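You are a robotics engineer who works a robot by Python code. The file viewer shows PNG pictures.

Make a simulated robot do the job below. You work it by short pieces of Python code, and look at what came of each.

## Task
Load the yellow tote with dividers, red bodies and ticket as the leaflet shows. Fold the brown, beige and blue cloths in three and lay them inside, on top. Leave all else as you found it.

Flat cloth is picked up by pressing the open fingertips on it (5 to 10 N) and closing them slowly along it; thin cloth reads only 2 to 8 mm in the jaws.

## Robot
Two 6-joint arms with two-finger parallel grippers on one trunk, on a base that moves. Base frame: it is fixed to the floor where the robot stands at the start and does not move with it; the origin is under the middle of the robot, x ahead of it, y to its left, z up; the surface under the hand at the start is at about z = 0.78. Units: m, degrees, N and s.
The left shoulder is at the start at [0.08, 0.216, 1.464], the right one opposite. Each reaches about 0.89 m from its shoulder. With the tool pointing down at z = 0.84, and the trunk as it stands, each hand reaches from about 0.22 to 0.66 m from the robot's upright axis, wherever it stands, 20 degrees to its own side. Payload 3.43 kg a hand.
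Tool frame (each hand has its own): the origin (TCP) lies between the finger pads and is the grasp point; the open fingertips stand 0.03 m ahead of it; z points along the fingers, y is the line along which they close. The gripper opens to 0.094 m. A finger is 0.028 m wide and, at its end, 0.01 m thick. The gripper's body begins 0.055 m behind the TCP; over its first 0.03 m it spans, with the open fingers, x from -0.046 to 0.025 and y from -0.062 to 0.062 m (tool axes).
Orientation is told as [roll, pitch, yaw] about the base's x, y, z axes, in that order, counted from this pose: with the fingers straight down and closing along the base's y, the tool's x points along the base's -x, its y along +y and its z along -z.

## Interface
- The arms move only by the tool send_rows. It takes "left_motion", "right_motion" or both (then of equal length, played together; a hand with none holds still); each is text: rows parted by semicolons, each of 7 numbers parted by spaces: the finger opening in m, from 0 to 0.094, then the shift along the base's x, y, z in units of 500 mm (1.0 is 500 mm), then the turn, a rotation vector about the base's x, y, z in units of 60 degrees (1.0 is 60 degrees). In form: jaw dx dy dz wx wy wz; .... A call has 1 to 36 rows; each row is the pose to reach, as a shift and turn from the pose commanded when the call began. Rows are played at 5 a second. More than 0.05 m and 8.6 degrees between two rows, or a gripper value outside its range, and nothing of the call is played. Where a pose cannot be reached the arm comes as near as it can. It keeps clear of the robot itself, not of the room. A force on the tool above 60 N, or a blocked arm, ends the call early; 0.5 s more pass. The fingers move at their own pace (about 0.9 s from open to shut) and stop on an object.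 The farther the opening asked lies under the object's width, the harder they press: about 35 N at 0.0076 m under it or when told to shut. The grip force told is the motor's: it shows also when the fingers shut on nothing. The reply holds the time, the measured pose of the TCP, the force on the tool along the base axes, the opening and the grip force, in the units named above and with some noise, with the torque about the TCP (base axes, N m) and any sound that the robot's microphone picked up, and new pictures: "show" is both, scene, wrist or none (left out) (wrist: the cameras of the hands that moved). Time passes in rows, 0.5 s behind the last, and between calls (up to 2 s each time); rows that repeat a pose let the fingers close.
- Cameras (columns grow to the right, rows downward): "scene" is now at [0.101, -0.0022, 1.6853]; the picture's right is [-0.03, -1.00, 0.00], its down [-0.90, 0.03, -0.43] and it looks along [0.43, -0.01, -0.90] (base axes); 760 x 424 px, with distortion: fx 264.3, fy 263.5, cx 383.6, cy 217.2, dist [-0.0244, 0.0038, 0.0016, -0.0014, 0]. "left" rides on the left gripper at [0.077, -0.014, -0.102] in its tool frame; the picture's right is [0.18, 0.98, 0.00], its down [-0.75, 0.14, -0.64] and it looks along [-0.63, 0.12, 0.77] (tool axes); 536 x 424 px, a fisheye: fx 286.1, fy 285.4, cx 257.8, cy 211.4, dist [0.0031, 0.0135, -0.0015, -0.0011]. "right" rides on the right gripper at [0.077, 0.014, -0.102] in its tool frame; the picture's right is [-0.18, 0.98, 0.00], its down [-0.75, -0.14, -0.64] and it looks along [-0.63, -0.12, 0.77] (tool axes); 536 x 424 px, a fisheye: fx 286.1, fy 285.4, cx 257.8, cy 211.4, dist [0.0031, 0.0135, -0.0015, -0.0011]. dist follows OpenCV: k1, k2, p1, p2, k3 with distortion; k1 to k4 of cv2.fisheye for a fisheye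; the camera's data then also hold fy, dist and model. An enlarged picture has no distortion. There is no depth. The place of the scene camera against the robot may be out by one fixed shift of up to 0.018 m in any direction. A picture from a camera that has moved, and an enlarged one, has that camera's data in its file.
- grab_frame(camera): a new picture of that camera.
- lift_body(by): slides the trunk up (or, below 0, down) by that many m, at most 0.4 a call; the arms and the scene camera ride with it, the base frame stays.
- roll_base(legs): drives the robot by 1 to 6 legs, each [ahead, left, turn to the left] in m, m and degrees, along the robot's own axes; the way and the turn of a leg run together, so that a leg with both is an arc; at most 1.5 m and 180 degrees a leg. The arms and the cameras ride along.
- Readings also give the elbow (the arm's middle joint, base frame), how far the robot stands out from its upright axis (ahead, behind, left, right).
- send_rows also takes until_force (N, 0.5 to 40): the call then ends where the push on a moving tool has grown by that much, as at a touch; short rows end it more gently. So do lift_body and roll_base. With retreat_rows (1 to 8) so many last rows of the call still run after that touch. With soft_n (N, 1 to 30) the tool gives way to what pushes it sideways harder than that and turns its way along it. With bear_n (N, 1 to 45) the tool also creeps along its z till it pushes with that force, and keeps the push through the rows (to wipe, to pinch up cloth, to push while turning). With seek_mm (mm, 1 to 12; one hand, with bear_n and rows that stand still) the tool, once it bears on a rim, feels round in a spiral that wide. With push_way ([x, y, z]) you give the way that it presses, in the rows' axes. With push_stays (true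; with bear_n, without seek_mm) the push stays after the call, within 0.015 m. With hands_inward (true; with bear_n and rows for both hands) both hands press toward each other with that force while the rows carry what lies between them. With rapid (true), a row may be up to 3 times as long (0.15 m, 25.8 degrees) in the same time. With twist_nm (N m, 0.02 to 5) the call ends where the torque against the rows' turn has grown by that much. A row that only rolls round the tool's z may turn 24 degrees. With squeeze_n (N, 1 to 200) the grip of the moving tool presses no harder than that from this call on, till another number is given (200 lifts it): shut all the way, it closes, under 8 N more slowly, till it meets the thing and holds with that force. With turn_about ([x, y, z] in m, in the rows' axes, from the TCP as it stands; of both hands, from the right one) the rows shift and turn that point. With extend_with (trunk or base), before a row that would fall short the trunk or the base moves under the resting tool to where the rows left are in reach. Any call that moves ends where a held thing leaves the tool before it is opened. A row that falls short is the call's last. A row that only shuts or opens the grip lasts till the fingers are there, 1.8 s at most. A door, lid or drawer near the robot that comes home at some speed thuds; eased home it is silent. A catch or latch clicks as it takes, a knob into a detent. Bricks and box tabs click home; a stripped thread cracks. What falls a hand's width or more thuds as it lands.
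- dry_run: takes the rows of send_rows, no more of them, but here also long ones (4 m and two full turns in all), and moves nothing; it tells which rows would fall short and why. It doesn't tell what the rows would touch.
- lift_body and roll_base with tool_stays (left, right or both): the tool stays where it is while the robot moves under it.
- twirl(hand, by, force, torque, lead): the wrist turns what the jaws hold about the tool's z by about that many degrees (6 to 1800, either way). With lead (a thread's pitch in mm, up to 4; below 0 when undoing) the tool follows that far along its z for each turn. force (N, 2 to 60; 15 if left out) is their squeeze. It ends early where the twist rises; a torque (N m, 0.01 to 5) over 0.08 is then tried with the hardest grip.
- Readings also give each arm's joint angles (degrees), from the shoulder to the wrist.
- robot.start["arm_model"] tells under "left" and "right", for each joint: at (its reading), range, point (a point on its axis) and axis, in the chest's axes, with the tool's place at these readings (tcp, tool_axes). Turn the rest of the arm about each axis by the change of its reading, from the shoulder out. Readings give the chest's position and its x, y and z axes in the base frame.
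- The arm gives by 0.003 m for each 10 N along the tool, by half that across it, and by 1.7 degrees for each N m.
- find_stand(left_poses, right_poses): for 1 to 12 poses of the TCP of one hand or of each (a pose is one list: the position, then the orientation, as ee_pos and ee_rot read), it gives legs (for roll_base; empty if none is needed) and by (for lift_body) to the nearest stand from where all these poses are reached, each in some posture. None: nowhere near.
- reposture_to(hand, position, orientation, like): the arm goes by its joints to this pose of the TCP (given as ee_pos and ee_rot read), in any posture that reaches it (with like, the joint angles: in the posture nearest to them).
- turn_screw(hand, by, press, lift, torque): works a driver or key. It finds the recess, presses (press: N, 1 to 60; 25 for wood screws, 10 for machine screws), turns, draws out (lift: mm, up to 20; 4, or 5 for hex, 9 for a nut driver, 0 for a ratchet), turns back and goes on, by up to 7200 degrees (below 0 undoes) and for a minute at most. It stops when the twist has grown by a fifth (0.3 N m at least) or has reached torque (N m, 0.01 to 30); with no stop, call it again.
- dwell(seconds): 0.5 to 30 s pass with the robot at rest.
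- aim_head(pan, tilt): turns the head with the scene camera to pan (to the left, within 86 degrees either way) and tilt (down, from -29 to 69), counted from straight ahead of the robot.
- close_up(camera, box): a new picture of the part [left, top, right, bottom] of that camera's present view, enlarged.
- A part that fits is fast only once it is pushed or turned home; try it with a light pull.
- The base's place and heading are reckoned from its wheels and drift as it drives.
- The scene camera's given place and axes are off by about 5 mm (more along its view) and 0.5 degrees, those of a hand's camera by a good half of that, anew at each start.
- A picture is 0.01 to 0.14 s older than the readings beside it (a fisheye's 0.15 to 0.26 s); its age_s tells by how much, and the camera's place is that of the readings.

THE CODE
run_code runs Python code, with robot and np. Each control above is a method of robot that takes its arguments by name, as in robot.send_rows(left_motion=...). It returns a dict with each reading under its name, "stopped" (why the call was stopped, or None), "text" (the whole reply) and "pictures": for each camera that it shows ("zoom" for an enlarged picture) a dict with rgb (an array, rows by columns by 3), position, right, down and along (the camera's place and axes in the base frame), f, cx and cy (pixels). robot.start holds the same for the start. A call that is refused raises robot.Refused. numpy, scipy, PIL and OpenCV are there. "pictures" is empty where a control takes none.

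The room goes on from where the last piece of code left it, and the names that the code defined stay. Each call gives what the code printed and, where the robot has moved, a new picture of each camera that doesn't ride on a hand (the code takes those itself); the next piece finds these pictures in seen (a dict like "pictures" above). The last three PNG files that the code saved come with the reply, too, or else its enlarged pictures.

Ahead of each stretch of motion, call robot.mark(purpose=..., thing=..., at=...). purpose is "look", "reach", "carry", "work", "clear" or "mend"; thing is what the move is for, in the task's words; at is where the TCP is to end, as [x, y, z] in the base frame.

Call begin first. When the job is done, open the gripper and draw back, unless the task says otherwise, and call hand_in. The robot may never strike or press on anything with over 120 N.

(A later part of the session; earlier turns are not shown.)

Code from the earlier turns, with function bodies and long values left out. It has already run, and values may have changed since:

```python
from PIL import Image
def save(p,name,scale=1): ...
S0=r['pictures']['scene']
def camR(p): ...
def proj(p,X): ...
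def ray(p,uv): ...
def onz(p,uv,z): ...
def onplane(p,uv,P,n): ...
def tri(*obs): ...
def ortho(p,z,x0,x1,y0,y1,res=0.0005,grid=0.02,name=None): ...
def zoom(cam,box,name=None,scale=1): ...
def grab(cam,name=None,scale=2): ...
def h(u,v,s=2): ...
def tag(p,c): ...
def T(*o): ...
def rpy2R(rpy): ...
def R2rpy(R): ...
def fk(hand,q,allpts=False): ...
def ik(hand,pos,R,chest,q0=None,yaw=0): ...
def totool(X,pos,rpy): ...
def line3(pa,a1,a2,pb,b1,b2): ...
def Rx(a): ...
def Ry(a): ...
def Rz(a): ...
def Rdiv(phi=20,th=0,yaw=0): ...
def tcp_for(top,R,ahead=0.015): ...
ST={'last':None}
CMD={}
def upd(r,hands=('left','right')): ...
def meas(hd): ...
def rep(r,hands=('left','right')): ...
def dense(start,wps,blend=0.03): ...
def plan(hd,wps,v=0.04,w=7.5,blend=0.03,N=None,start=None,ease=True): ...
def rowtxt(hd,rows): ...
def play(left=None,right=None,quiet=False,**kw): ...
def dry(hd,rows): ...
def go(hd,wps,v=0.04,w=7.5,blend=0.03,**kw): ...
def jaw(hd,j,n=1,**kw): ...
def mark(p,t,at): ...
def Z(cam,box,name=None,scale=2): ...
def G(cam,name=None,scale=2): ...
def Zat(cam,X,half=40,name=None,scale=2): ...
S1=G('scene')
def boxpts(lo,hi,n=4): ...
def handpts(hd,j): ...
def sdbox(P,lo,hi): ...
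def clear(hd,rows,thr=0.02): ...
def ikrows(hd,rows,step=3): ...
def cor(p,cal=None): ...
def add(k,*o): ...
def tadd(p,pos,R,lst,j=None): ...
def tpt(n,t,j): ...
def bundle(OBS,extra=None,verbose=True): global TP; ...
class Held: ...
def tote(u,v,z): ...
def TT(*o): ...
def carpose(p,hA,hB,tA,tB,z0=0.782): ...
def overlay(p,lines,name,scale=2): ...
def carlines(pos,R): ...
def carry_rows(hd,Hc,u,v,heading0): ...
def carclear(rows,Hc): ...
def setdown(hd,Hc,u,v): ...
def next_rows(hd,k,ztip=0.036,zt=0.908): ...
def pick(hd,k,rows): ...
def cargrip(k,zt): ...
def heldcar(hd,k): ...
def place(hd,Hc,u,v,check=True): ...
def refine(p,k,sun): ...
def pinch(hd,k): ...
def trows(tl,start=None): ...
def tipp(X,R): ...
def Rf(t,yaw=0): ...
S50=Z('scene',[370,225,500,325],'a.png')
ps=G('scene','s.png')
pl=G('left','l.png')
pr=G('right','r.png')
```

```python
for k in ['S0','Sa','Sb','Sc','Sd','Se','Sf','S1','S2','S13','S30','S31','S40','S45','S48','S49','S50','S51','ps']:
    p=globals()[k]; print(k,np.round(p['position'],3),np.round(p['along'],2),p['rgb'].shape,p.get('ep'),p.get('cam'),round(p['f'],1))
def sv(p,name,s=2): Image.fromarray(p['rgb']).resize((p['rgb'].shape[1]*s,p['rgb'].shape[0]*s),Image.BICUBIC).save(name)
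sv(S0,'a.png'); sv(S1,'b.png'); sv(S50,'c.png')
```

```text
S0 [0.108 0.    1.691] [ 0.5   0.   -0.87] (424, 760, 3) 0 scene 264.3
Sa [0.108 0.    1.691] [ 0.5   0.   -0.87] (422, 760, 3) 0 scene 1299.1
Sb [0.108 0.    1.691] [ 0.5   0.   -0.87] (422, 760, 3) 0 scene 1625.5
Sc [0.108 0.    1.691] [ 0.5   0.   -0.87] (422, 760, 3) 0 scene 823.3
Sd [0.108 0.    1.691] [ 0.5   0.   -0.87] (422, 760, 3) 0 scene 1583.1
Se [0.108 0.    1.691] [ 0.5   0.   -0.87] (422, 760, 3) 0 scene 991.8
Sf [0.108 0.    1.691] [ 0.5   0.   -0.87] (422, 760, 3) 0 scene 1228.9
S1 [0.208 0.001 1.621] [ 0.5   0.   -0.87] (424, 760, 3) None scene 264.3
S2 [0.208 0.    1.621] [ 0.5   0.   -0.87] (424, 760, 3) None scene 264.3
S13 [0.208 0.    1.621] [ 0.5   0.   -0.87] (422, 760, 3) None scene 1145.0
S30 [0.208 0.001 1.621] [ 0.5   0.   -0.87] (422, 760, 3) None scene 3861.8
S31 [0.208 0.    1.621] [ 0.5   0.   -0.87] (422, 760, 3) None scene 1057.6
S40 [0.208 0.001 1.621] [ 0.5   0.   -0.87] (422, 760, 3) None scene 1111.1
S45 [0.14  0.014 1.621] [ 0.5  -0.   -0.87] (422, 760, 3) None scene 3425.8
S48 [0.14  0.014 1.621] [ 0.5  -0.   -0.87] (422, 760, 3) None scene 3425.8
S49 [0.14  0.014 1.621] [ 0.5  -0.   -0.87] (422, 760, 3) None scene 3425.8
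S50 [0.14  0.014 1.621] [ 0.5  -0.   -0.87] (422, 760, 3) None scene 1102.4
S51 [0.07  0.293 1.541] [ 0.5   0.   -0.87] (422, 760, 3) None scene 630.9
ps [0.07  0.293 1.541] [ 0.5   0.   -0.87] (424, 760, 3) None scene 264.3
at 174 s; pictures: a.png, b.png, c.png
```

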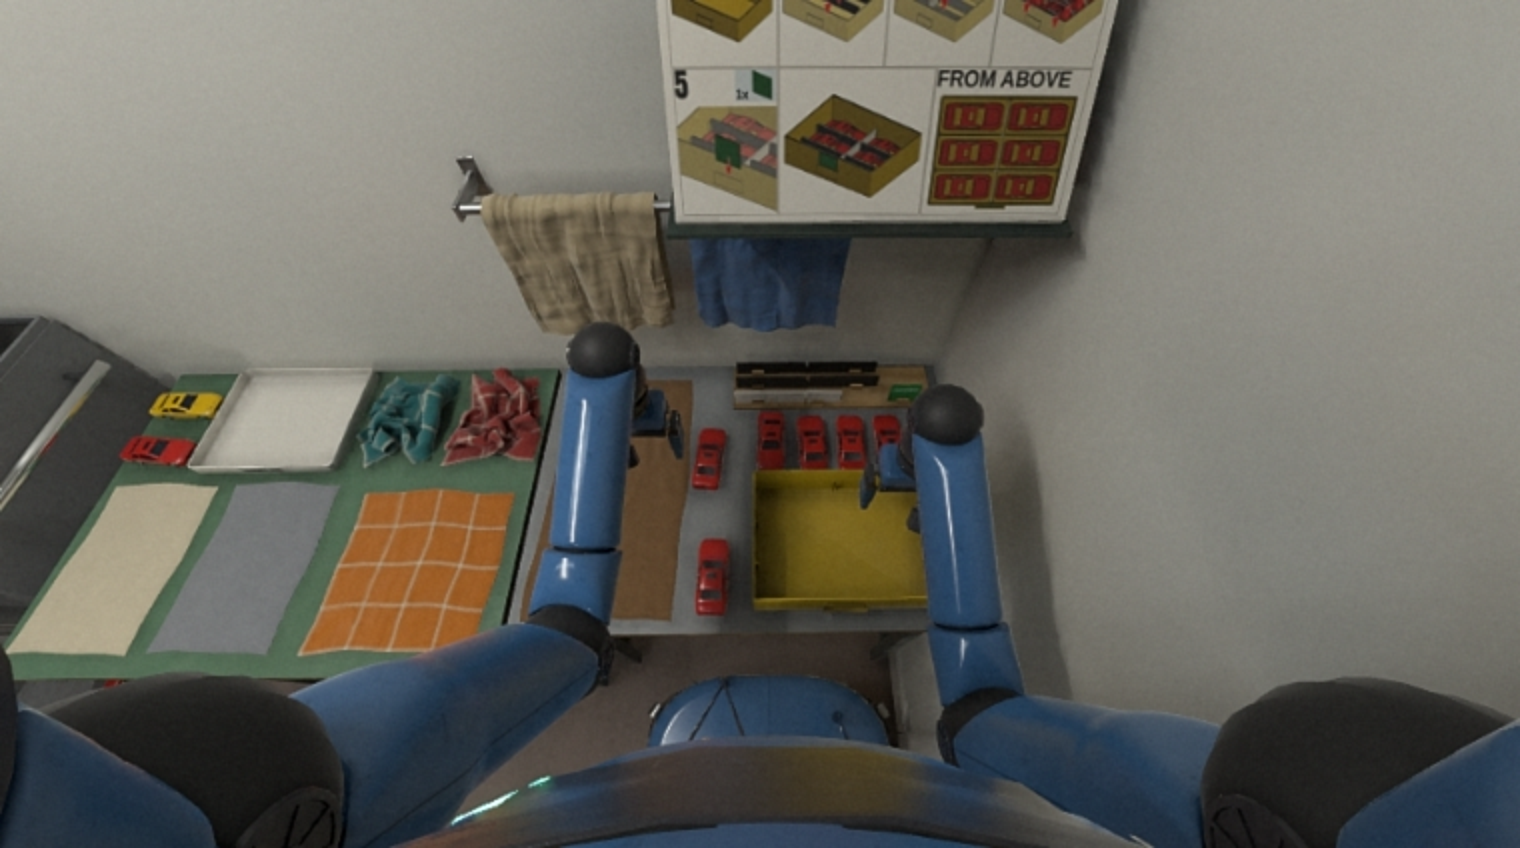

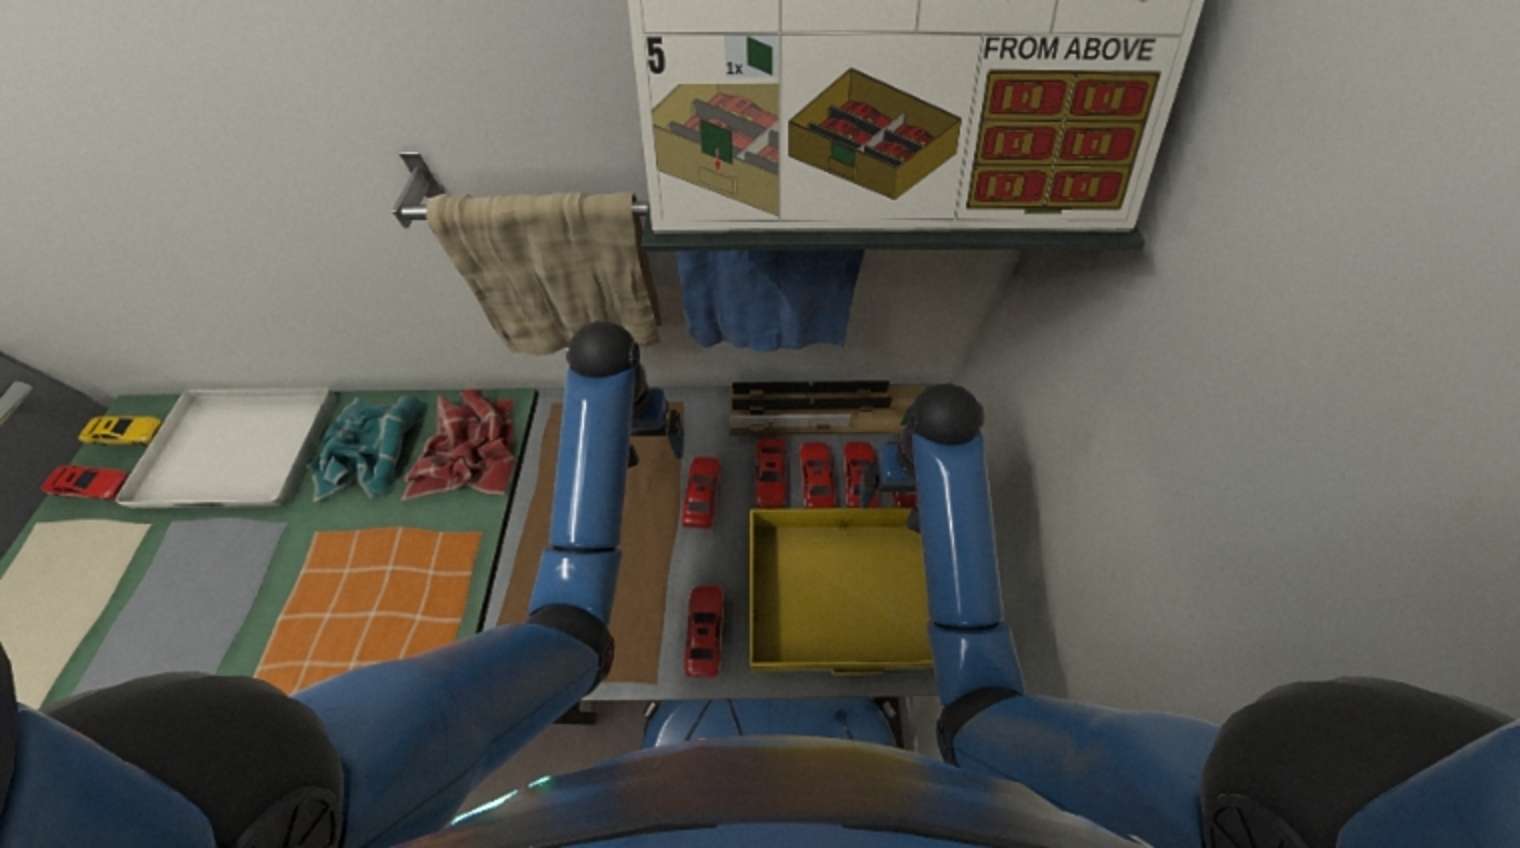

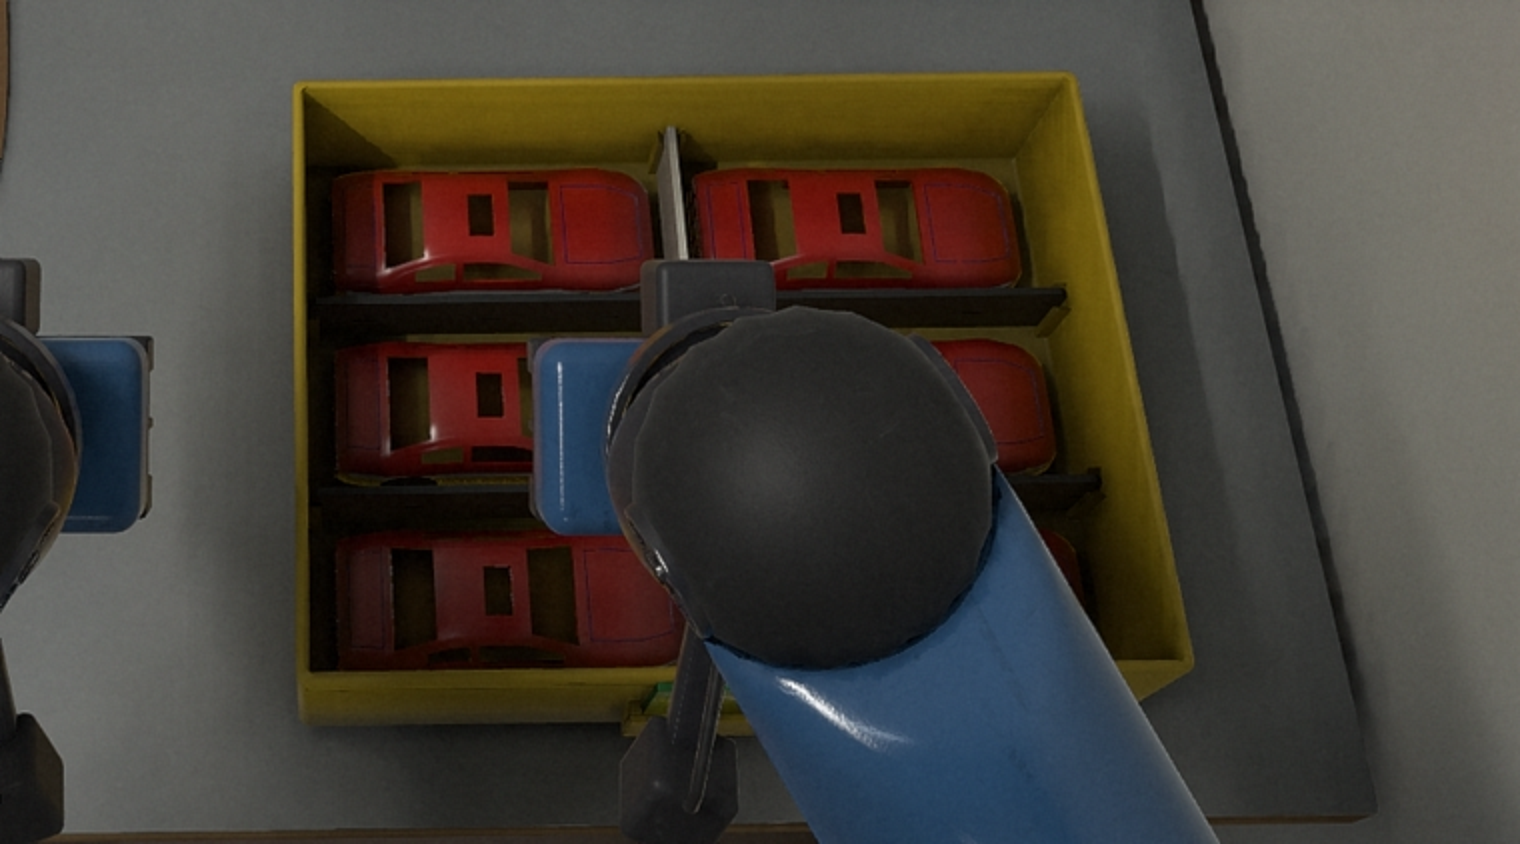

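```python
for n,a in dict(rail_l=((457,209),(397,215),(654,74)),btl=((483,207),(428,212),(686,74)),btr=((654,205),(633,210),(891,72)),
  bbl=((543,332),(510,350),(703,247)),bbr=((671,322),(659,340),(853,237)),ubr=((836,326),(846,346),(1037,242)),ubl=((700,318),(690,338),(891,239))).items():
    print(n,TT((S0,*a[0]),(S1,*a[1]),(ps,*a[2])))
```

```text
rail_l (array([0.7368, 0.4302, 1.2183]), [0.0025, 0.0022, 0.0007])
btl (array([0.7401, 0.3946, 1.2181]), [0.0022, 0.0019, 0.001])
btr (array([0.7399, 0.1592, 1.2199]), [0.0013, 0.0015, 0.0002])
bbl (array([0.7309, 0.4006, 0.9747]), [0.0017, 0.0017, 0.0002])
bbr (array([0.7405, 0.1723, 0.9874]), [0.0016, 0.0012, 0.0008])
ubr (array([ 0.7365, -0.1115,  0.9823]), [0.0005, 0.0022, 0.0017])
ubl (array([0.7318, 0.1202, 0.9999]), [0.0054, 0.0025, 0.0078])
at 174 s; pictures: none, as the robot has not moved
```

```python
ortho(cor(pl),0.783,0.24,0.42,0.13,0.47,0.0003,0.02,'a.png')
ortho(cor(pr),0.783,0.24,0.42,0.13,0.47,0.0003,0.02,'b.png')
Sk=Z('scene',[300,140,480,300],'c.png')
print('L corner',onz(cor(pl),h(603,151),0.783),'R corner',onz(cor(pr),h(403,157),0.783),'L from R',onz(cor(pr),h(1052,119),0.783))
print(TT((pl,603,151),(pr,1052,119)))
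ortho(cor(Sk),0.783,0.24,0.82,0.10,0.48,0.0006,0.02,'c.png');
```

```text
L corner [0.275 0.413 0.783] R corner [0.2784 0.167  0.783 ] L from R [0.2755 0.4169 0.783 ]
(array([0.2731, 0.4123, 0.7863]), [0.0002, 0.0002])
at 174 s; pictures: a.png, b.png, c.png
```

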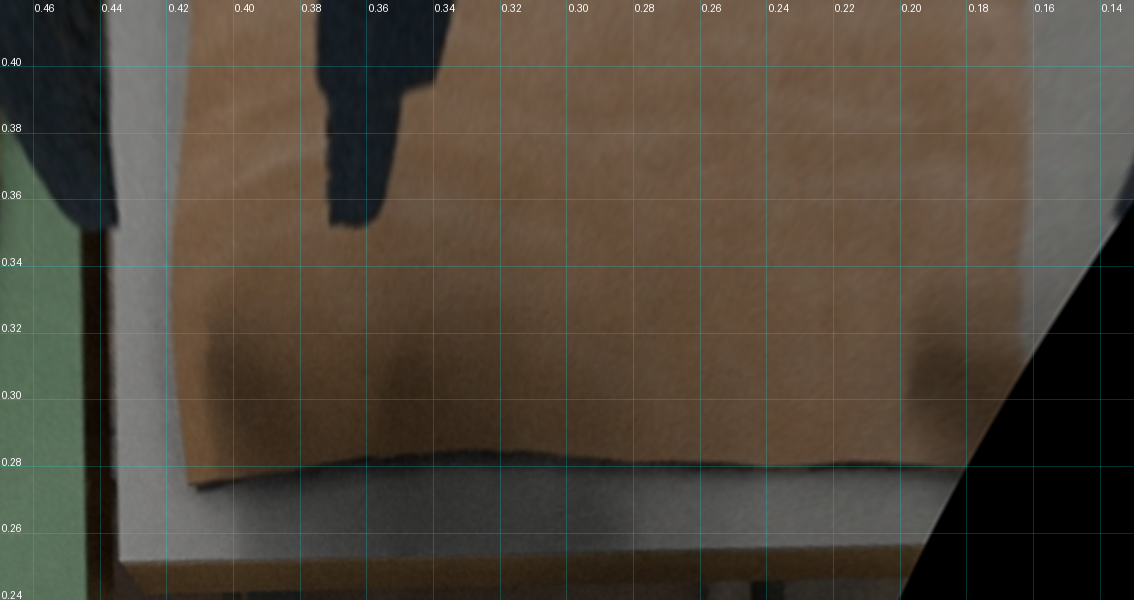

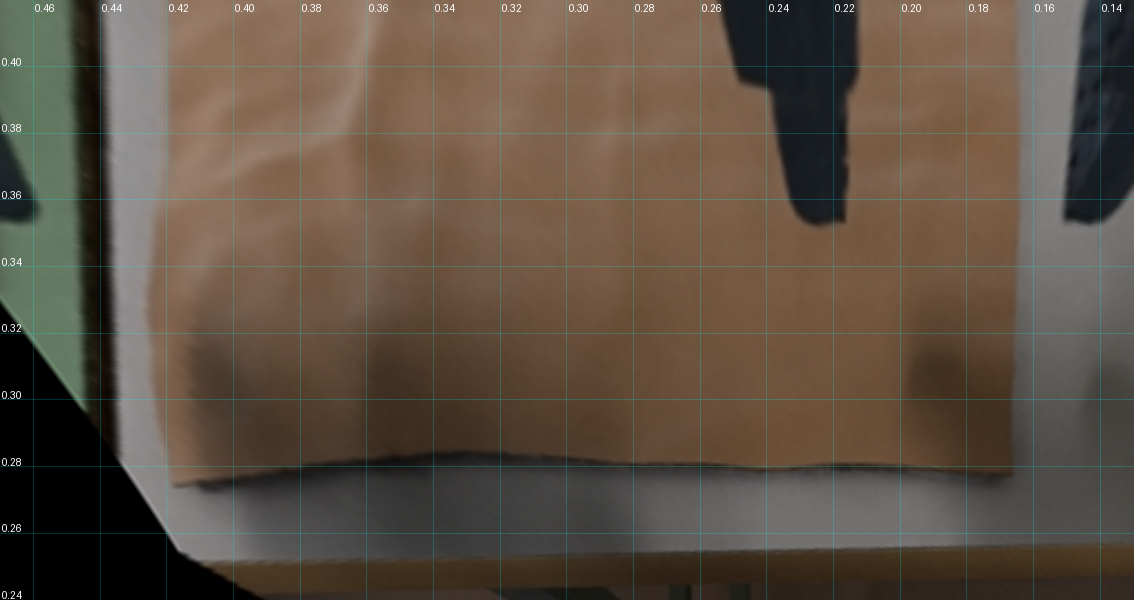

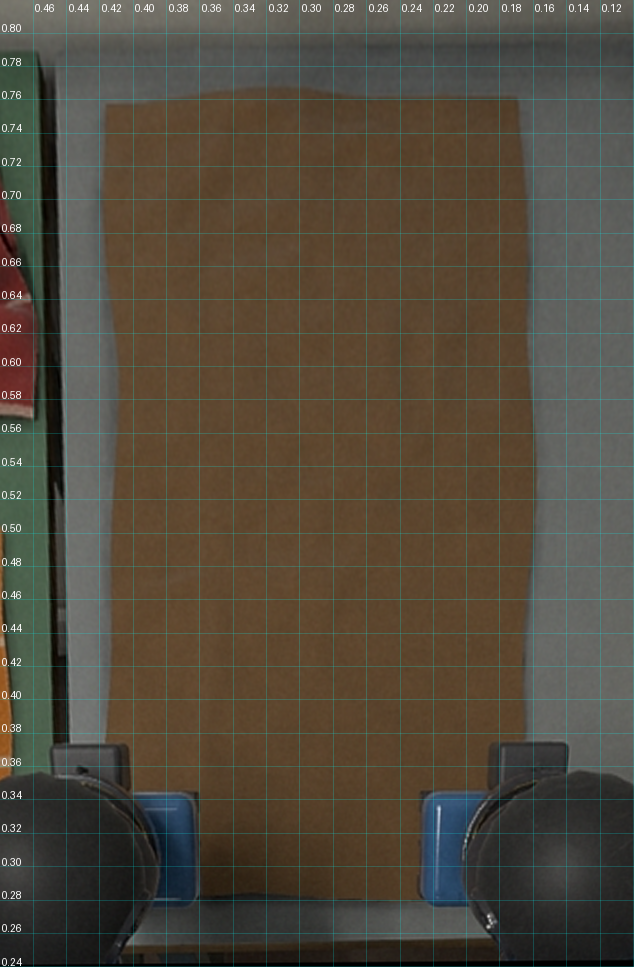

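```python
def W(x,y,z,t,j,yaw=0):
    R=Rf(t,yaw); return (tipp([x,y,z],R),R,j)
def plan2(wl,wr,start=(None,None),**kw):
    a=plan('left',wl,start=start[0],**kw); b=plan('right',wr,start=start[1],**kw); n=max(len(a),len(b))
    return plan('left',wl,start=start[0],N=n,**kw),plan('right',wr,start=start[1],N=n,**kw)
def dry2(L,Rr):
    r=robot.dry_run(left_motion=rowtxt('left',L),right_motion=rowtxt('right',Rr)); print(r['text'][:900])
yl,yr=0.370,0.209
for te in (0,-10,-20):
  wl=[W(0.29,yl,0.79,15,0.0),W(0.33,yl,0.85,20,0.0),W(0.44,yl,0.915,15,0.0),W(0.545,yl,0.85,te*0.7,0.0),W(0.585,yl,0.80,te,0.0)]
  wr=[W(0.29,yr,0.79,15,0.0),W(0.33,yr,0.85,20,0.0),W(0.44,yr,0.915,15,0.0),W(0.545,yr,0.85,te*0.7,0.0),W(0.585,yr,0.80,te,0.0)]
  L,Rr=plan2(wl,wr); print(te,len(L)); dry2(L,Rr)
```

```text
0 13
every row is in reach
-10 13
left hand would fall short: row 8, 9 (row 8: joint 5 at its end (1 is at the shoulder); short by 0.024 m and 5.0 degrees; another posture of the arm reaches the last pose; with extend_with the robot looks for a place from which the rows are in reach)
right hand would fall short: row 8, 9 (row 8: joint 5 at its end (1 is at the shoulder); short by 0.027 m and 5.0 degrees; another posture of the arm reaches the last pose; with extend_with the robot looks for a place from which the rows are in reach)
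-20 14
left hand would fall short: row 8, 9, 10, 11, 12, 13, 14 (row 8: joint 5 at its end (1 is at the shoulder); short by 0.025 m and 5.0 degrees; the last pose is in reach with the trunk moved by -0.05 m; with extend_with the robot looks for a place from which the rows are in reach)
right hand would fall short: row 8, 9, 10, 11, 12, 14 (row 8: joint 5 at its end (1 is at the shoulder); short by 0.025 m and 5.0 degrees; the last pose is in reach with the trunk moved by -0.05 m; with extend_with the robot looks for a place from which the rows are in reach)
at 174 s; pictures: scene
```

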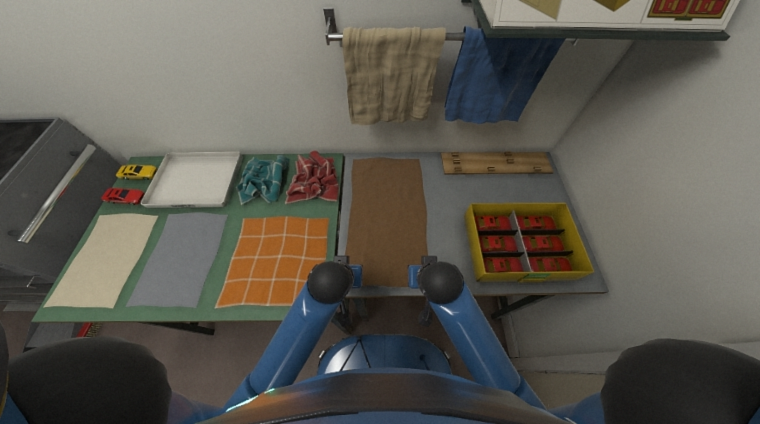

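```python
mark('reach','brown cloth',[0.281,0.385,0.815])
L,Rr=plan2([W(0.290,0.385,0.7915,15,0.038)],[W(0.291,0.196,0.7915,15,0.038)],v=0.025)
r=play(left=L,right=Rr)
r=play(left=[L[-1]]*4,right=[Rr[-1]]*4,bear_n=7,push_way=[0,0,-1],push_stays=True)
pl=G('left','l.png');pr=G('right','r.png')
```

```text
t 174.8 stopped: None | base [-0.0349, 0.293, 0.5] chest z 1.3143
  left [0.2815, 0.3848, 0.8196] [0.1, -15.1, 0.0] F [1.8, -0.7, 1.3] T [0.1, 0.18, 0.04] w 0.0387 0.0 q [-34.0, -20.3, 0.0, 127.0, -8.4, -94.1, 32.2]
  right [0.2826, 0.1965, 0.8194] [-0.2, -14.9, 0.0] F [-1.5, -1.0, 0.5] T [0.12, -0.26, -0.12] w 0.04 0.1 q [-32.5, -20.7, 0.0, 127.3, -8.2, -94.0, 31.3]
  > left joints allow a turn about the tool's z of: [200.0, -140.0]
  > right joints allow a turn about the tool's z of: [140.0, -200.0]
  > stops so far: 1
t 176.2 stopped: None | base [-0.0349, 0.293, 0.5] chest z 1.3144
  left [0.2813, 0.3848, 0.8139] [0.1, -15.2, 0.0] F [3.1, -1.0, 1.8] T [0.26, 0.29, 0.05] w 0.0387 0.1 q [-34.0, -20.5, 0.0, 126.1, -8.5, -93.0, 32.4]
  right [0.2831, 0.1967, 0.8137] [-0.3, -15.1, 0.1] F [-1.5, -0.9, 7.6] T [-0.19, -0.22, -0.06] w 0.0373 1.0 q [-32.6, -20.8, 0.0, 126.2, -8.4, -92.9, 31.4]
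  > left joints allow a turn about the tool's z of: [200.0, -140.0]
  > right joints allow a turn about the tool's z of: [140.0, -200.0]
  > stops so far: 1
at 176 s; pictures: scene, l.png, r.png
```

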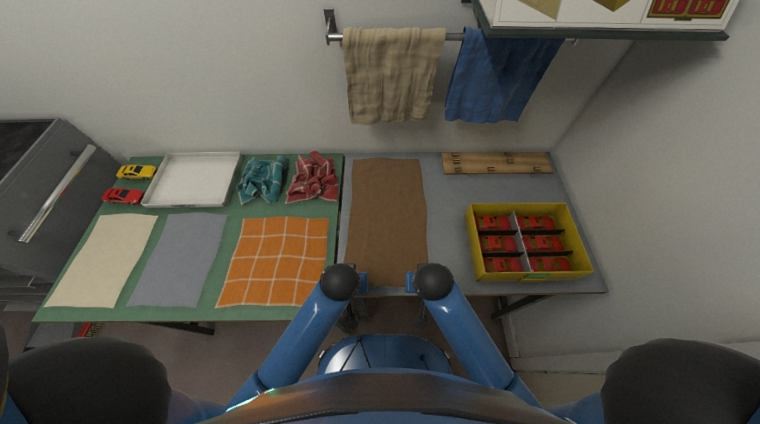

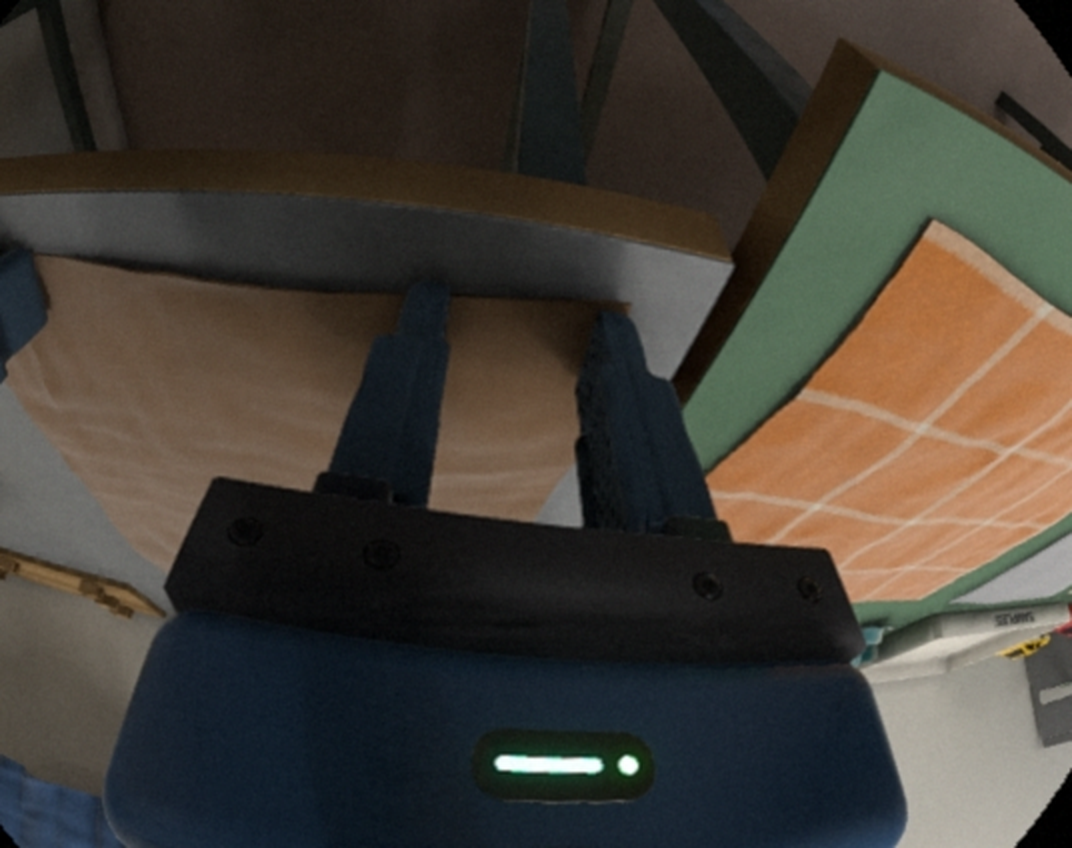

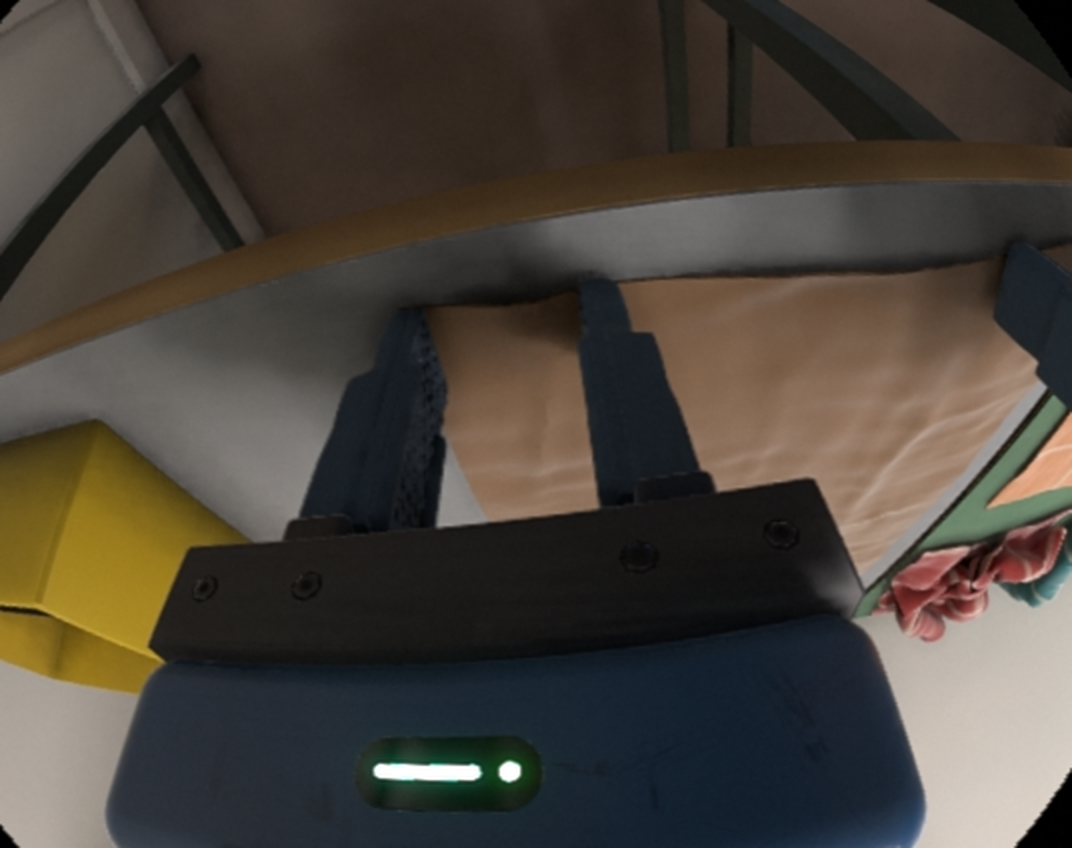

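```python
def lowc(pos,R): return pos+R[:,2]*0.03+R[:,0]*0.012
def pinch_rows(hd,pre=2,n=8,inw=0.016,t1=None,dx=0.0,j0=None):
    p,R,j=CMD[hd]; j=j0 or j; s=-1 if hd=='left' else 1
    R1=R if t1 is None else Rf(t1); p1=p+lowc(p,R)-lowc(p,R1)+[dx,0,0]
    rows=[[p1,R1,j]]*pre
    for i in range(1,n+1): rows.append([p1+[0,s*inw*i/n,0],R1,j*(1-i/n)])
    return rows+[rows[-1]]*2
mark('reach','brown cloth',[0.284,0.369,0.813])
r=play(left=pinch_rows('left',3,t1=10,dx=0.002),right=pinch_rows('right',3,t1=10),bear_n=7,push_way=[0,0,-1],squeeze_n=30)
pl=G('left','l.png');pr=G('right','r.png')
```

```text
t 179.0 stopped: None | base [-0.0349, 0.293, 0.5] chest z 1.3143
  left [0.2863, 0.3692, 0.8133] [0.1, -9.8, 0.0] F [1.7, 1.3, 6.0] T [0.2, 0.26, -0.18] w 0.0 22.5 q [-33.9, -15.6, 0.0, 123.0, -5.6, -99.3, 32.4]
  right [0.2855, 0.2116, 0.8131] [0.0, -10.1, -0.1] F [-0.7, -3.6, 6.8] T [0.14, -0.02, -0.08] w 0.0023 32.8 q [-32.8, -16.6, 0.0, 123.8, -5.6, -98.6, 31.8]
  > left joints allow a turn about the tool's z of: [200.0, -140.0]
  > right joints allow a turn about the tool's z of: [140.0, -200.0]
  > stops so far: 1
at 179 s; pictures: scene, l.png, r.png
```

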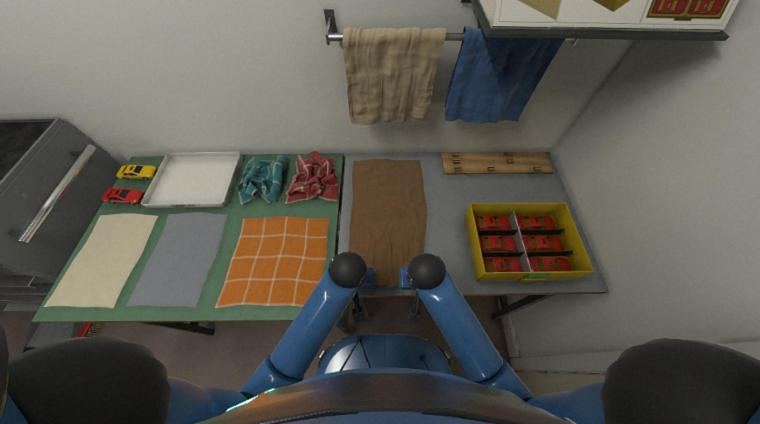

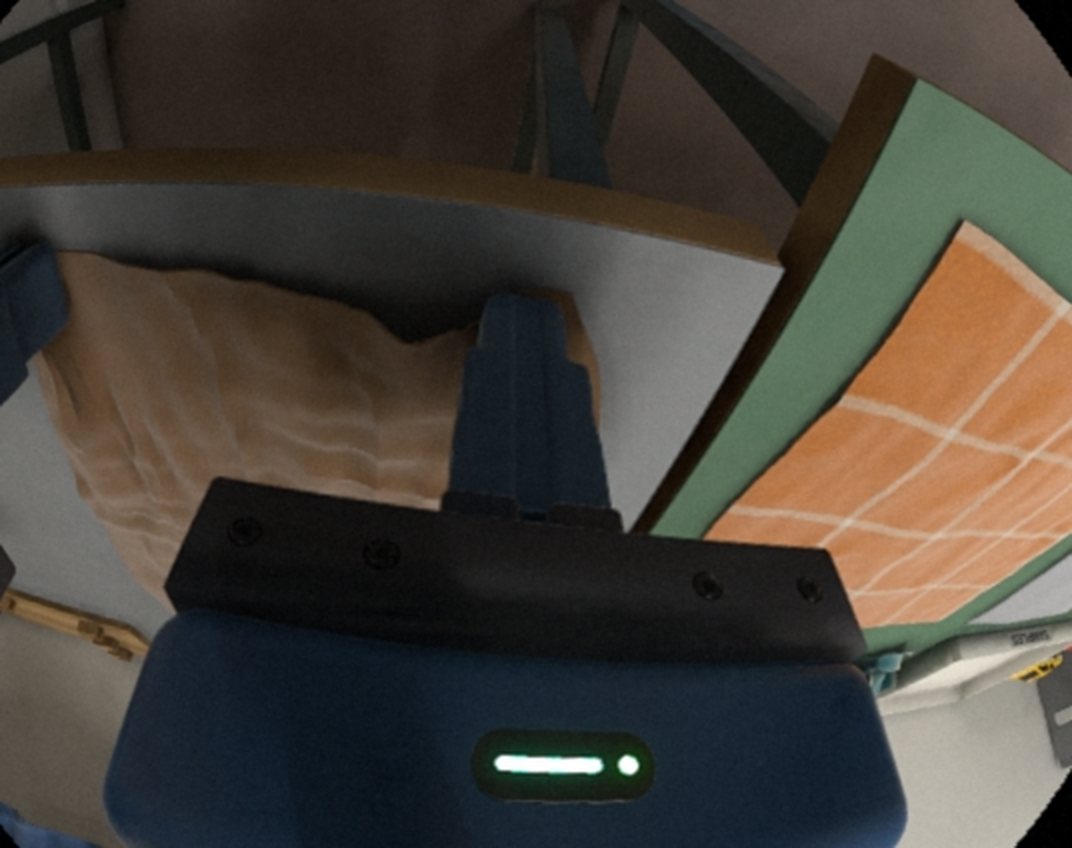

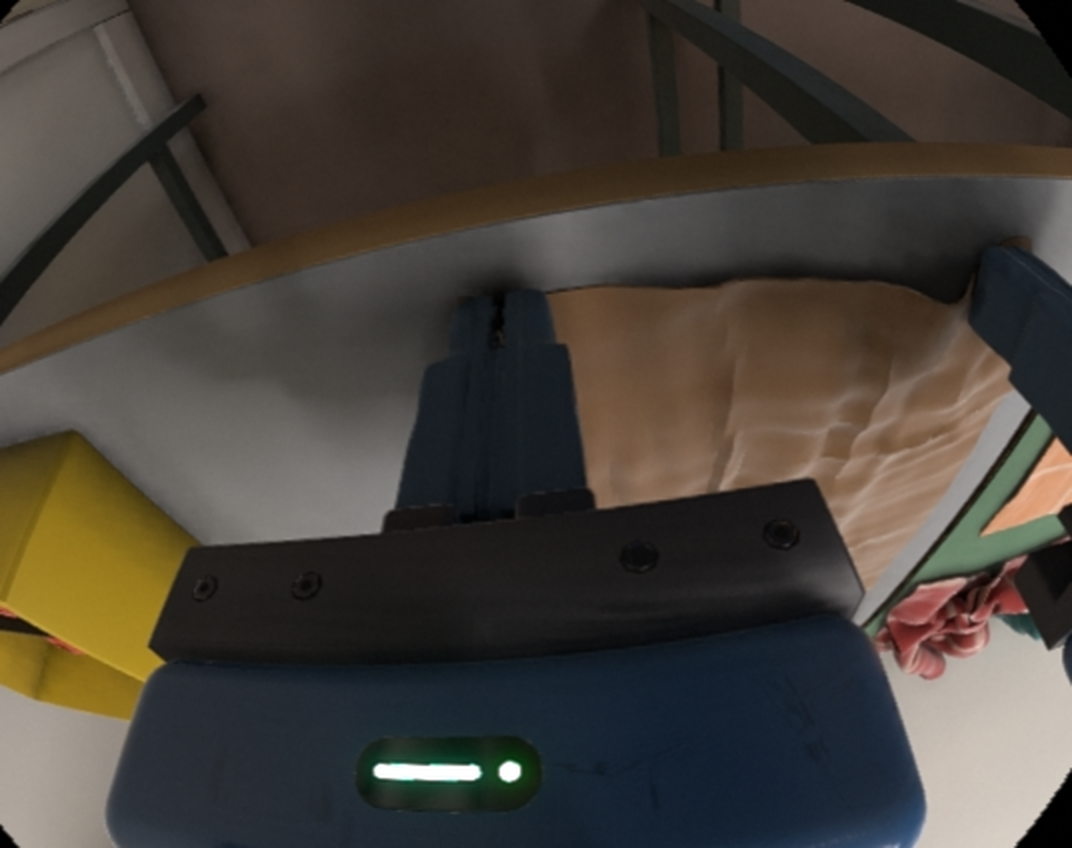

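```python
Z('left',[150,100,350,240],'a.png');Z('right',[180,110,340,230],'b.png');Z('scene',[300,140,480,300],'c.png');
```

```text
at 179 s; pictures: a.png, b.png, c.png
```

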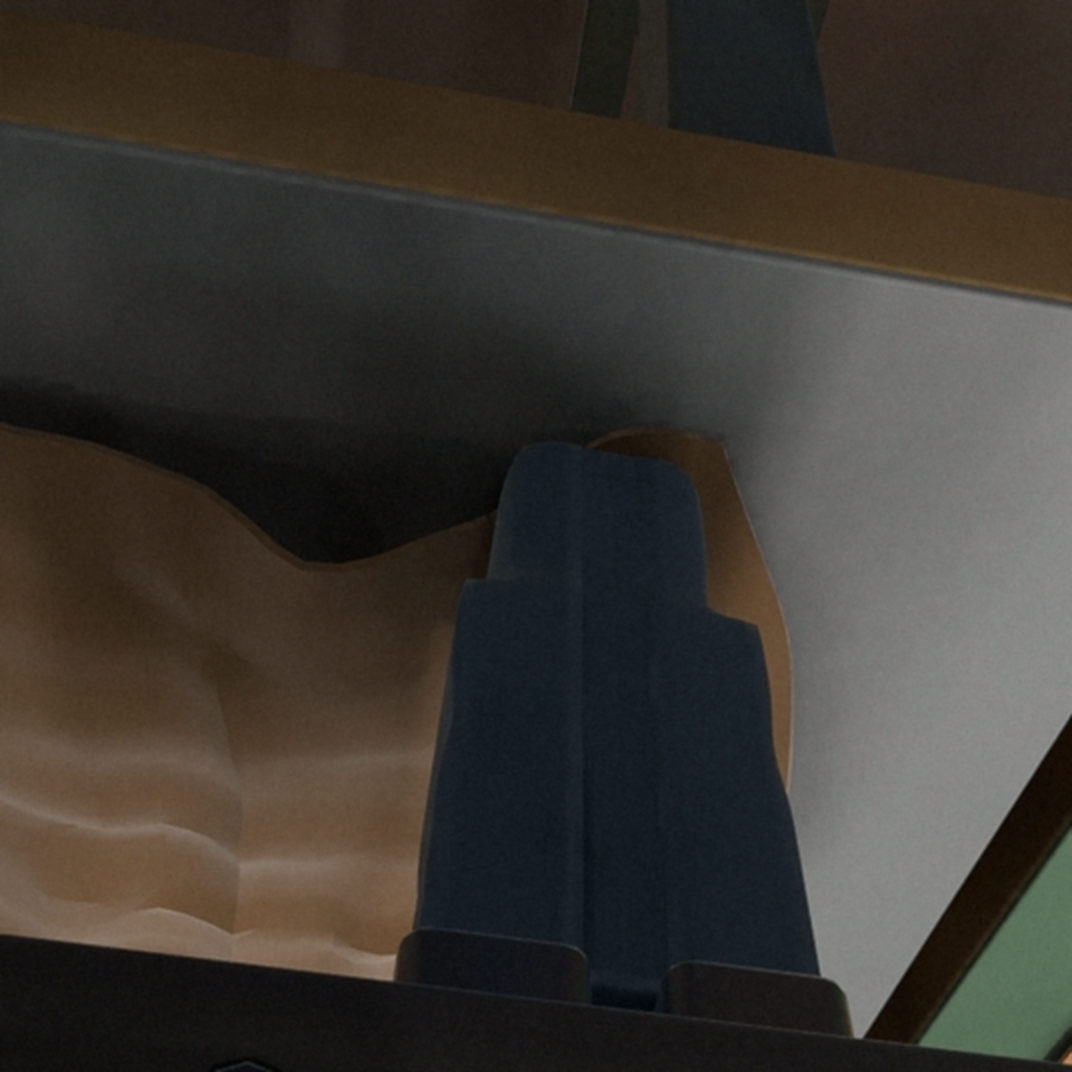

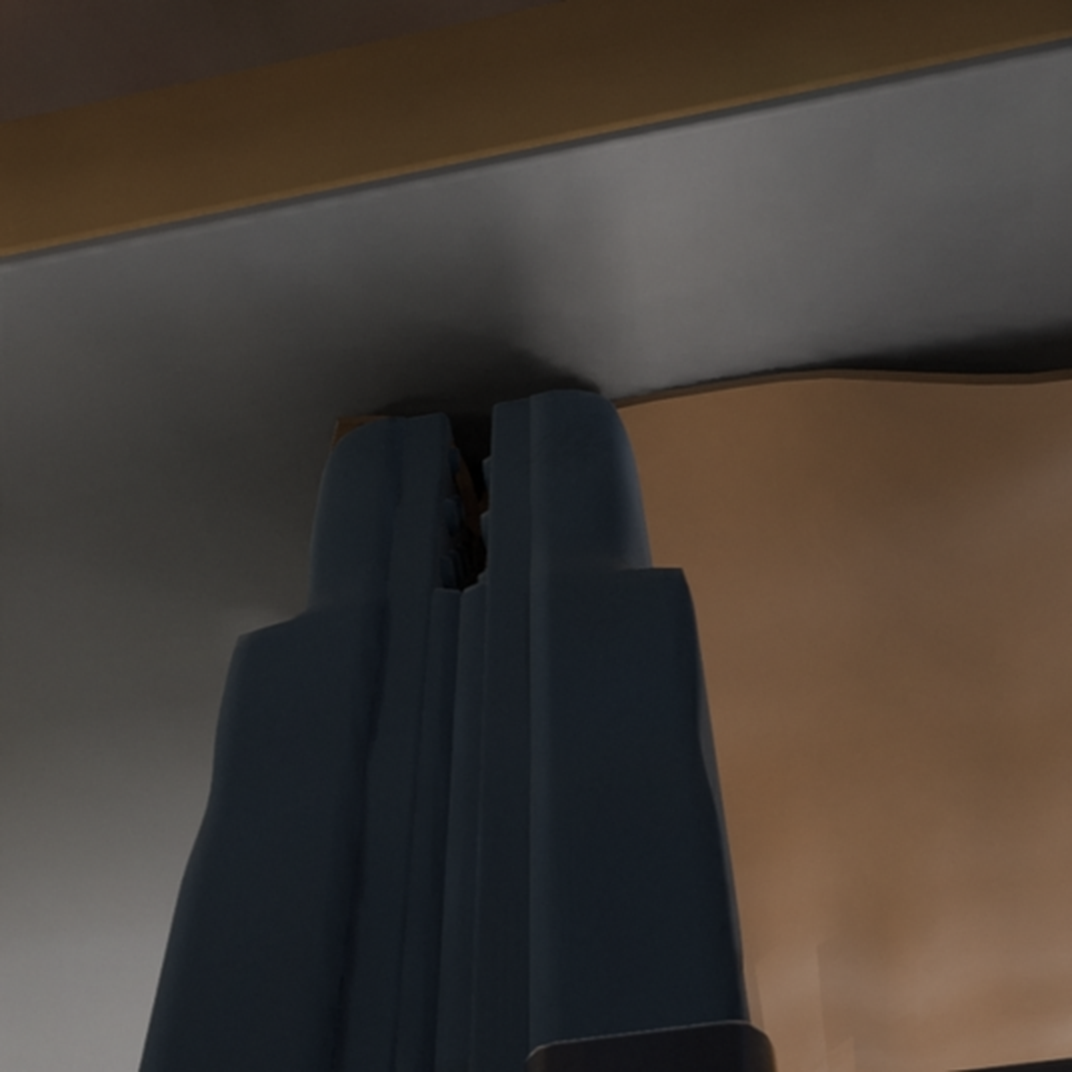

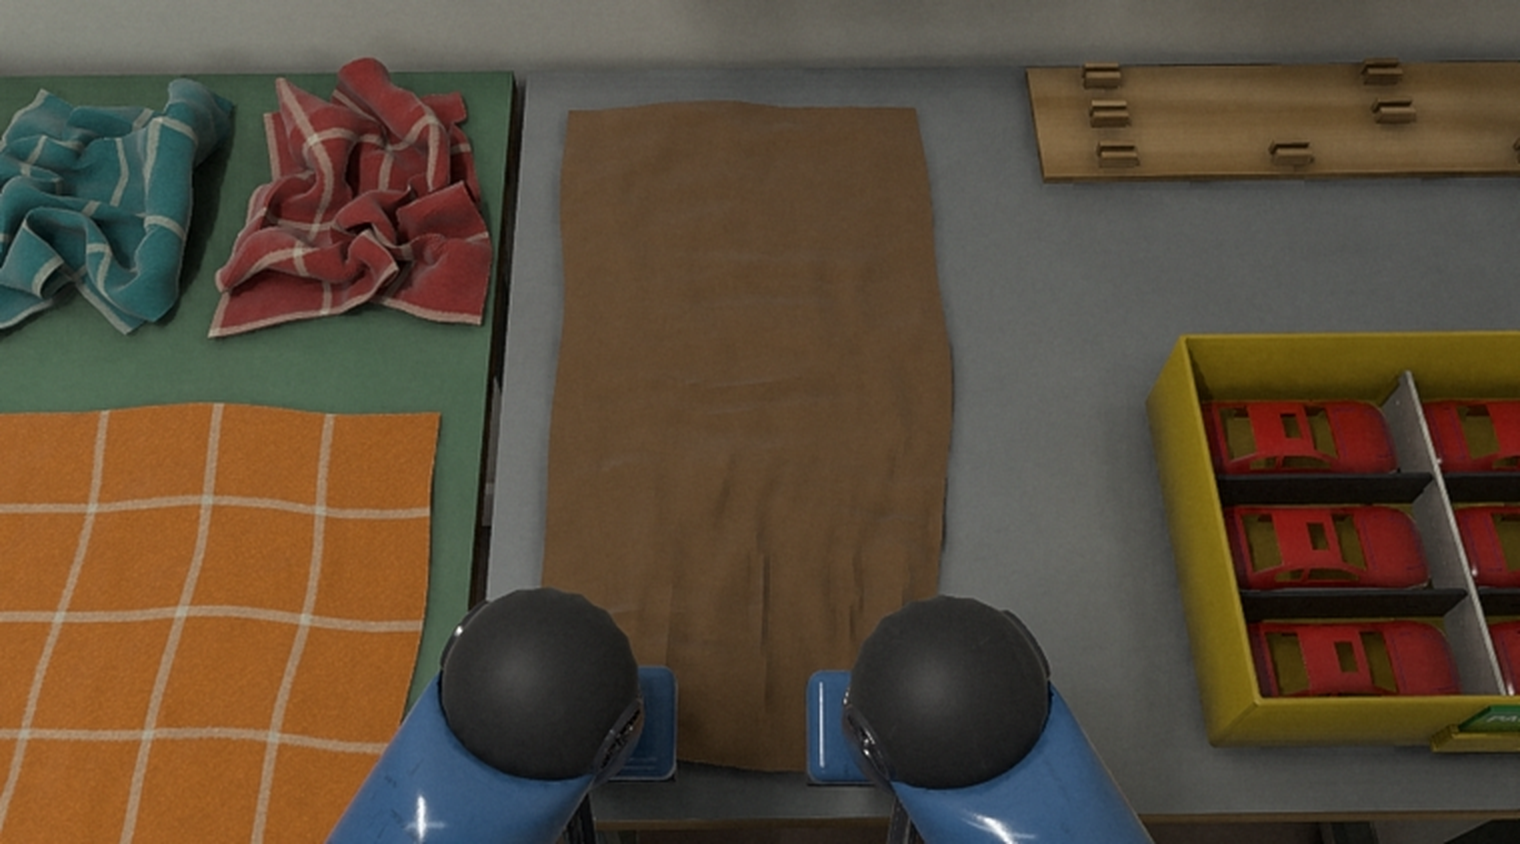

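```python
mark('mend','brown cloth',[0.296,0.385,0.814])
p,R,j=CMD['left']
rows=[[p+[0,0.016*i/5,0],R,0.038*i/5] for i in range(1,6)]+[[p+[0,0.016,0],R,0.038]]
r=play(left=rows,bear_n=4,push_way=[0,0,-1])
p,R,j=CMD['left']
rows=[[p+[0.001,0,0.008],R,0.038],[p+[0.007,0,0.011],R,0.038],[p+[0.011,0,0.007],R,0.038],[p+[0.011,0,0.003],R,0.038]]
r=play(left=rows)
pl=G('left','l.png');Z('left',[150,100,350,240],'a.png');
```

```text
t 180.4 stopped: None | base [-0.0349, 0.293, 0.5] chest z 1.3143
  left [0.2863, 0.3847, 0.8132] [0.1, -9.7, 0.0] F [0.4, -0.8, 5.8] T [0.25, -0.09, -0.15] w 0.0378 0.0 q [-30.8, -16.9, 0.0, 124.0, -5.0, -98.9, 29.4]
  > left joints allow a turn about the tool's z of: [200.0, -140.0]
  > stops so far: 1
t 181.5 stopped: None | base [-0.0349, 0.293, 0.5] chest z 1.3143
  left [0.2973, 0.3851, 0.814] [0.1, -9.7, 0.0] F [3.5, 0.5, 0.8] T [0.03, 0.5, 0.1] w 0.0378 0.1 q [-29.5, -15.3, 0.0, 123.0, -4.8, -99.2, 28.1]
  > left joints allow a turn about the tool's z of: [200.0, -140.0]
  > stops so far: 1
at 182 s; pictures: scene, l.png, a.png
```

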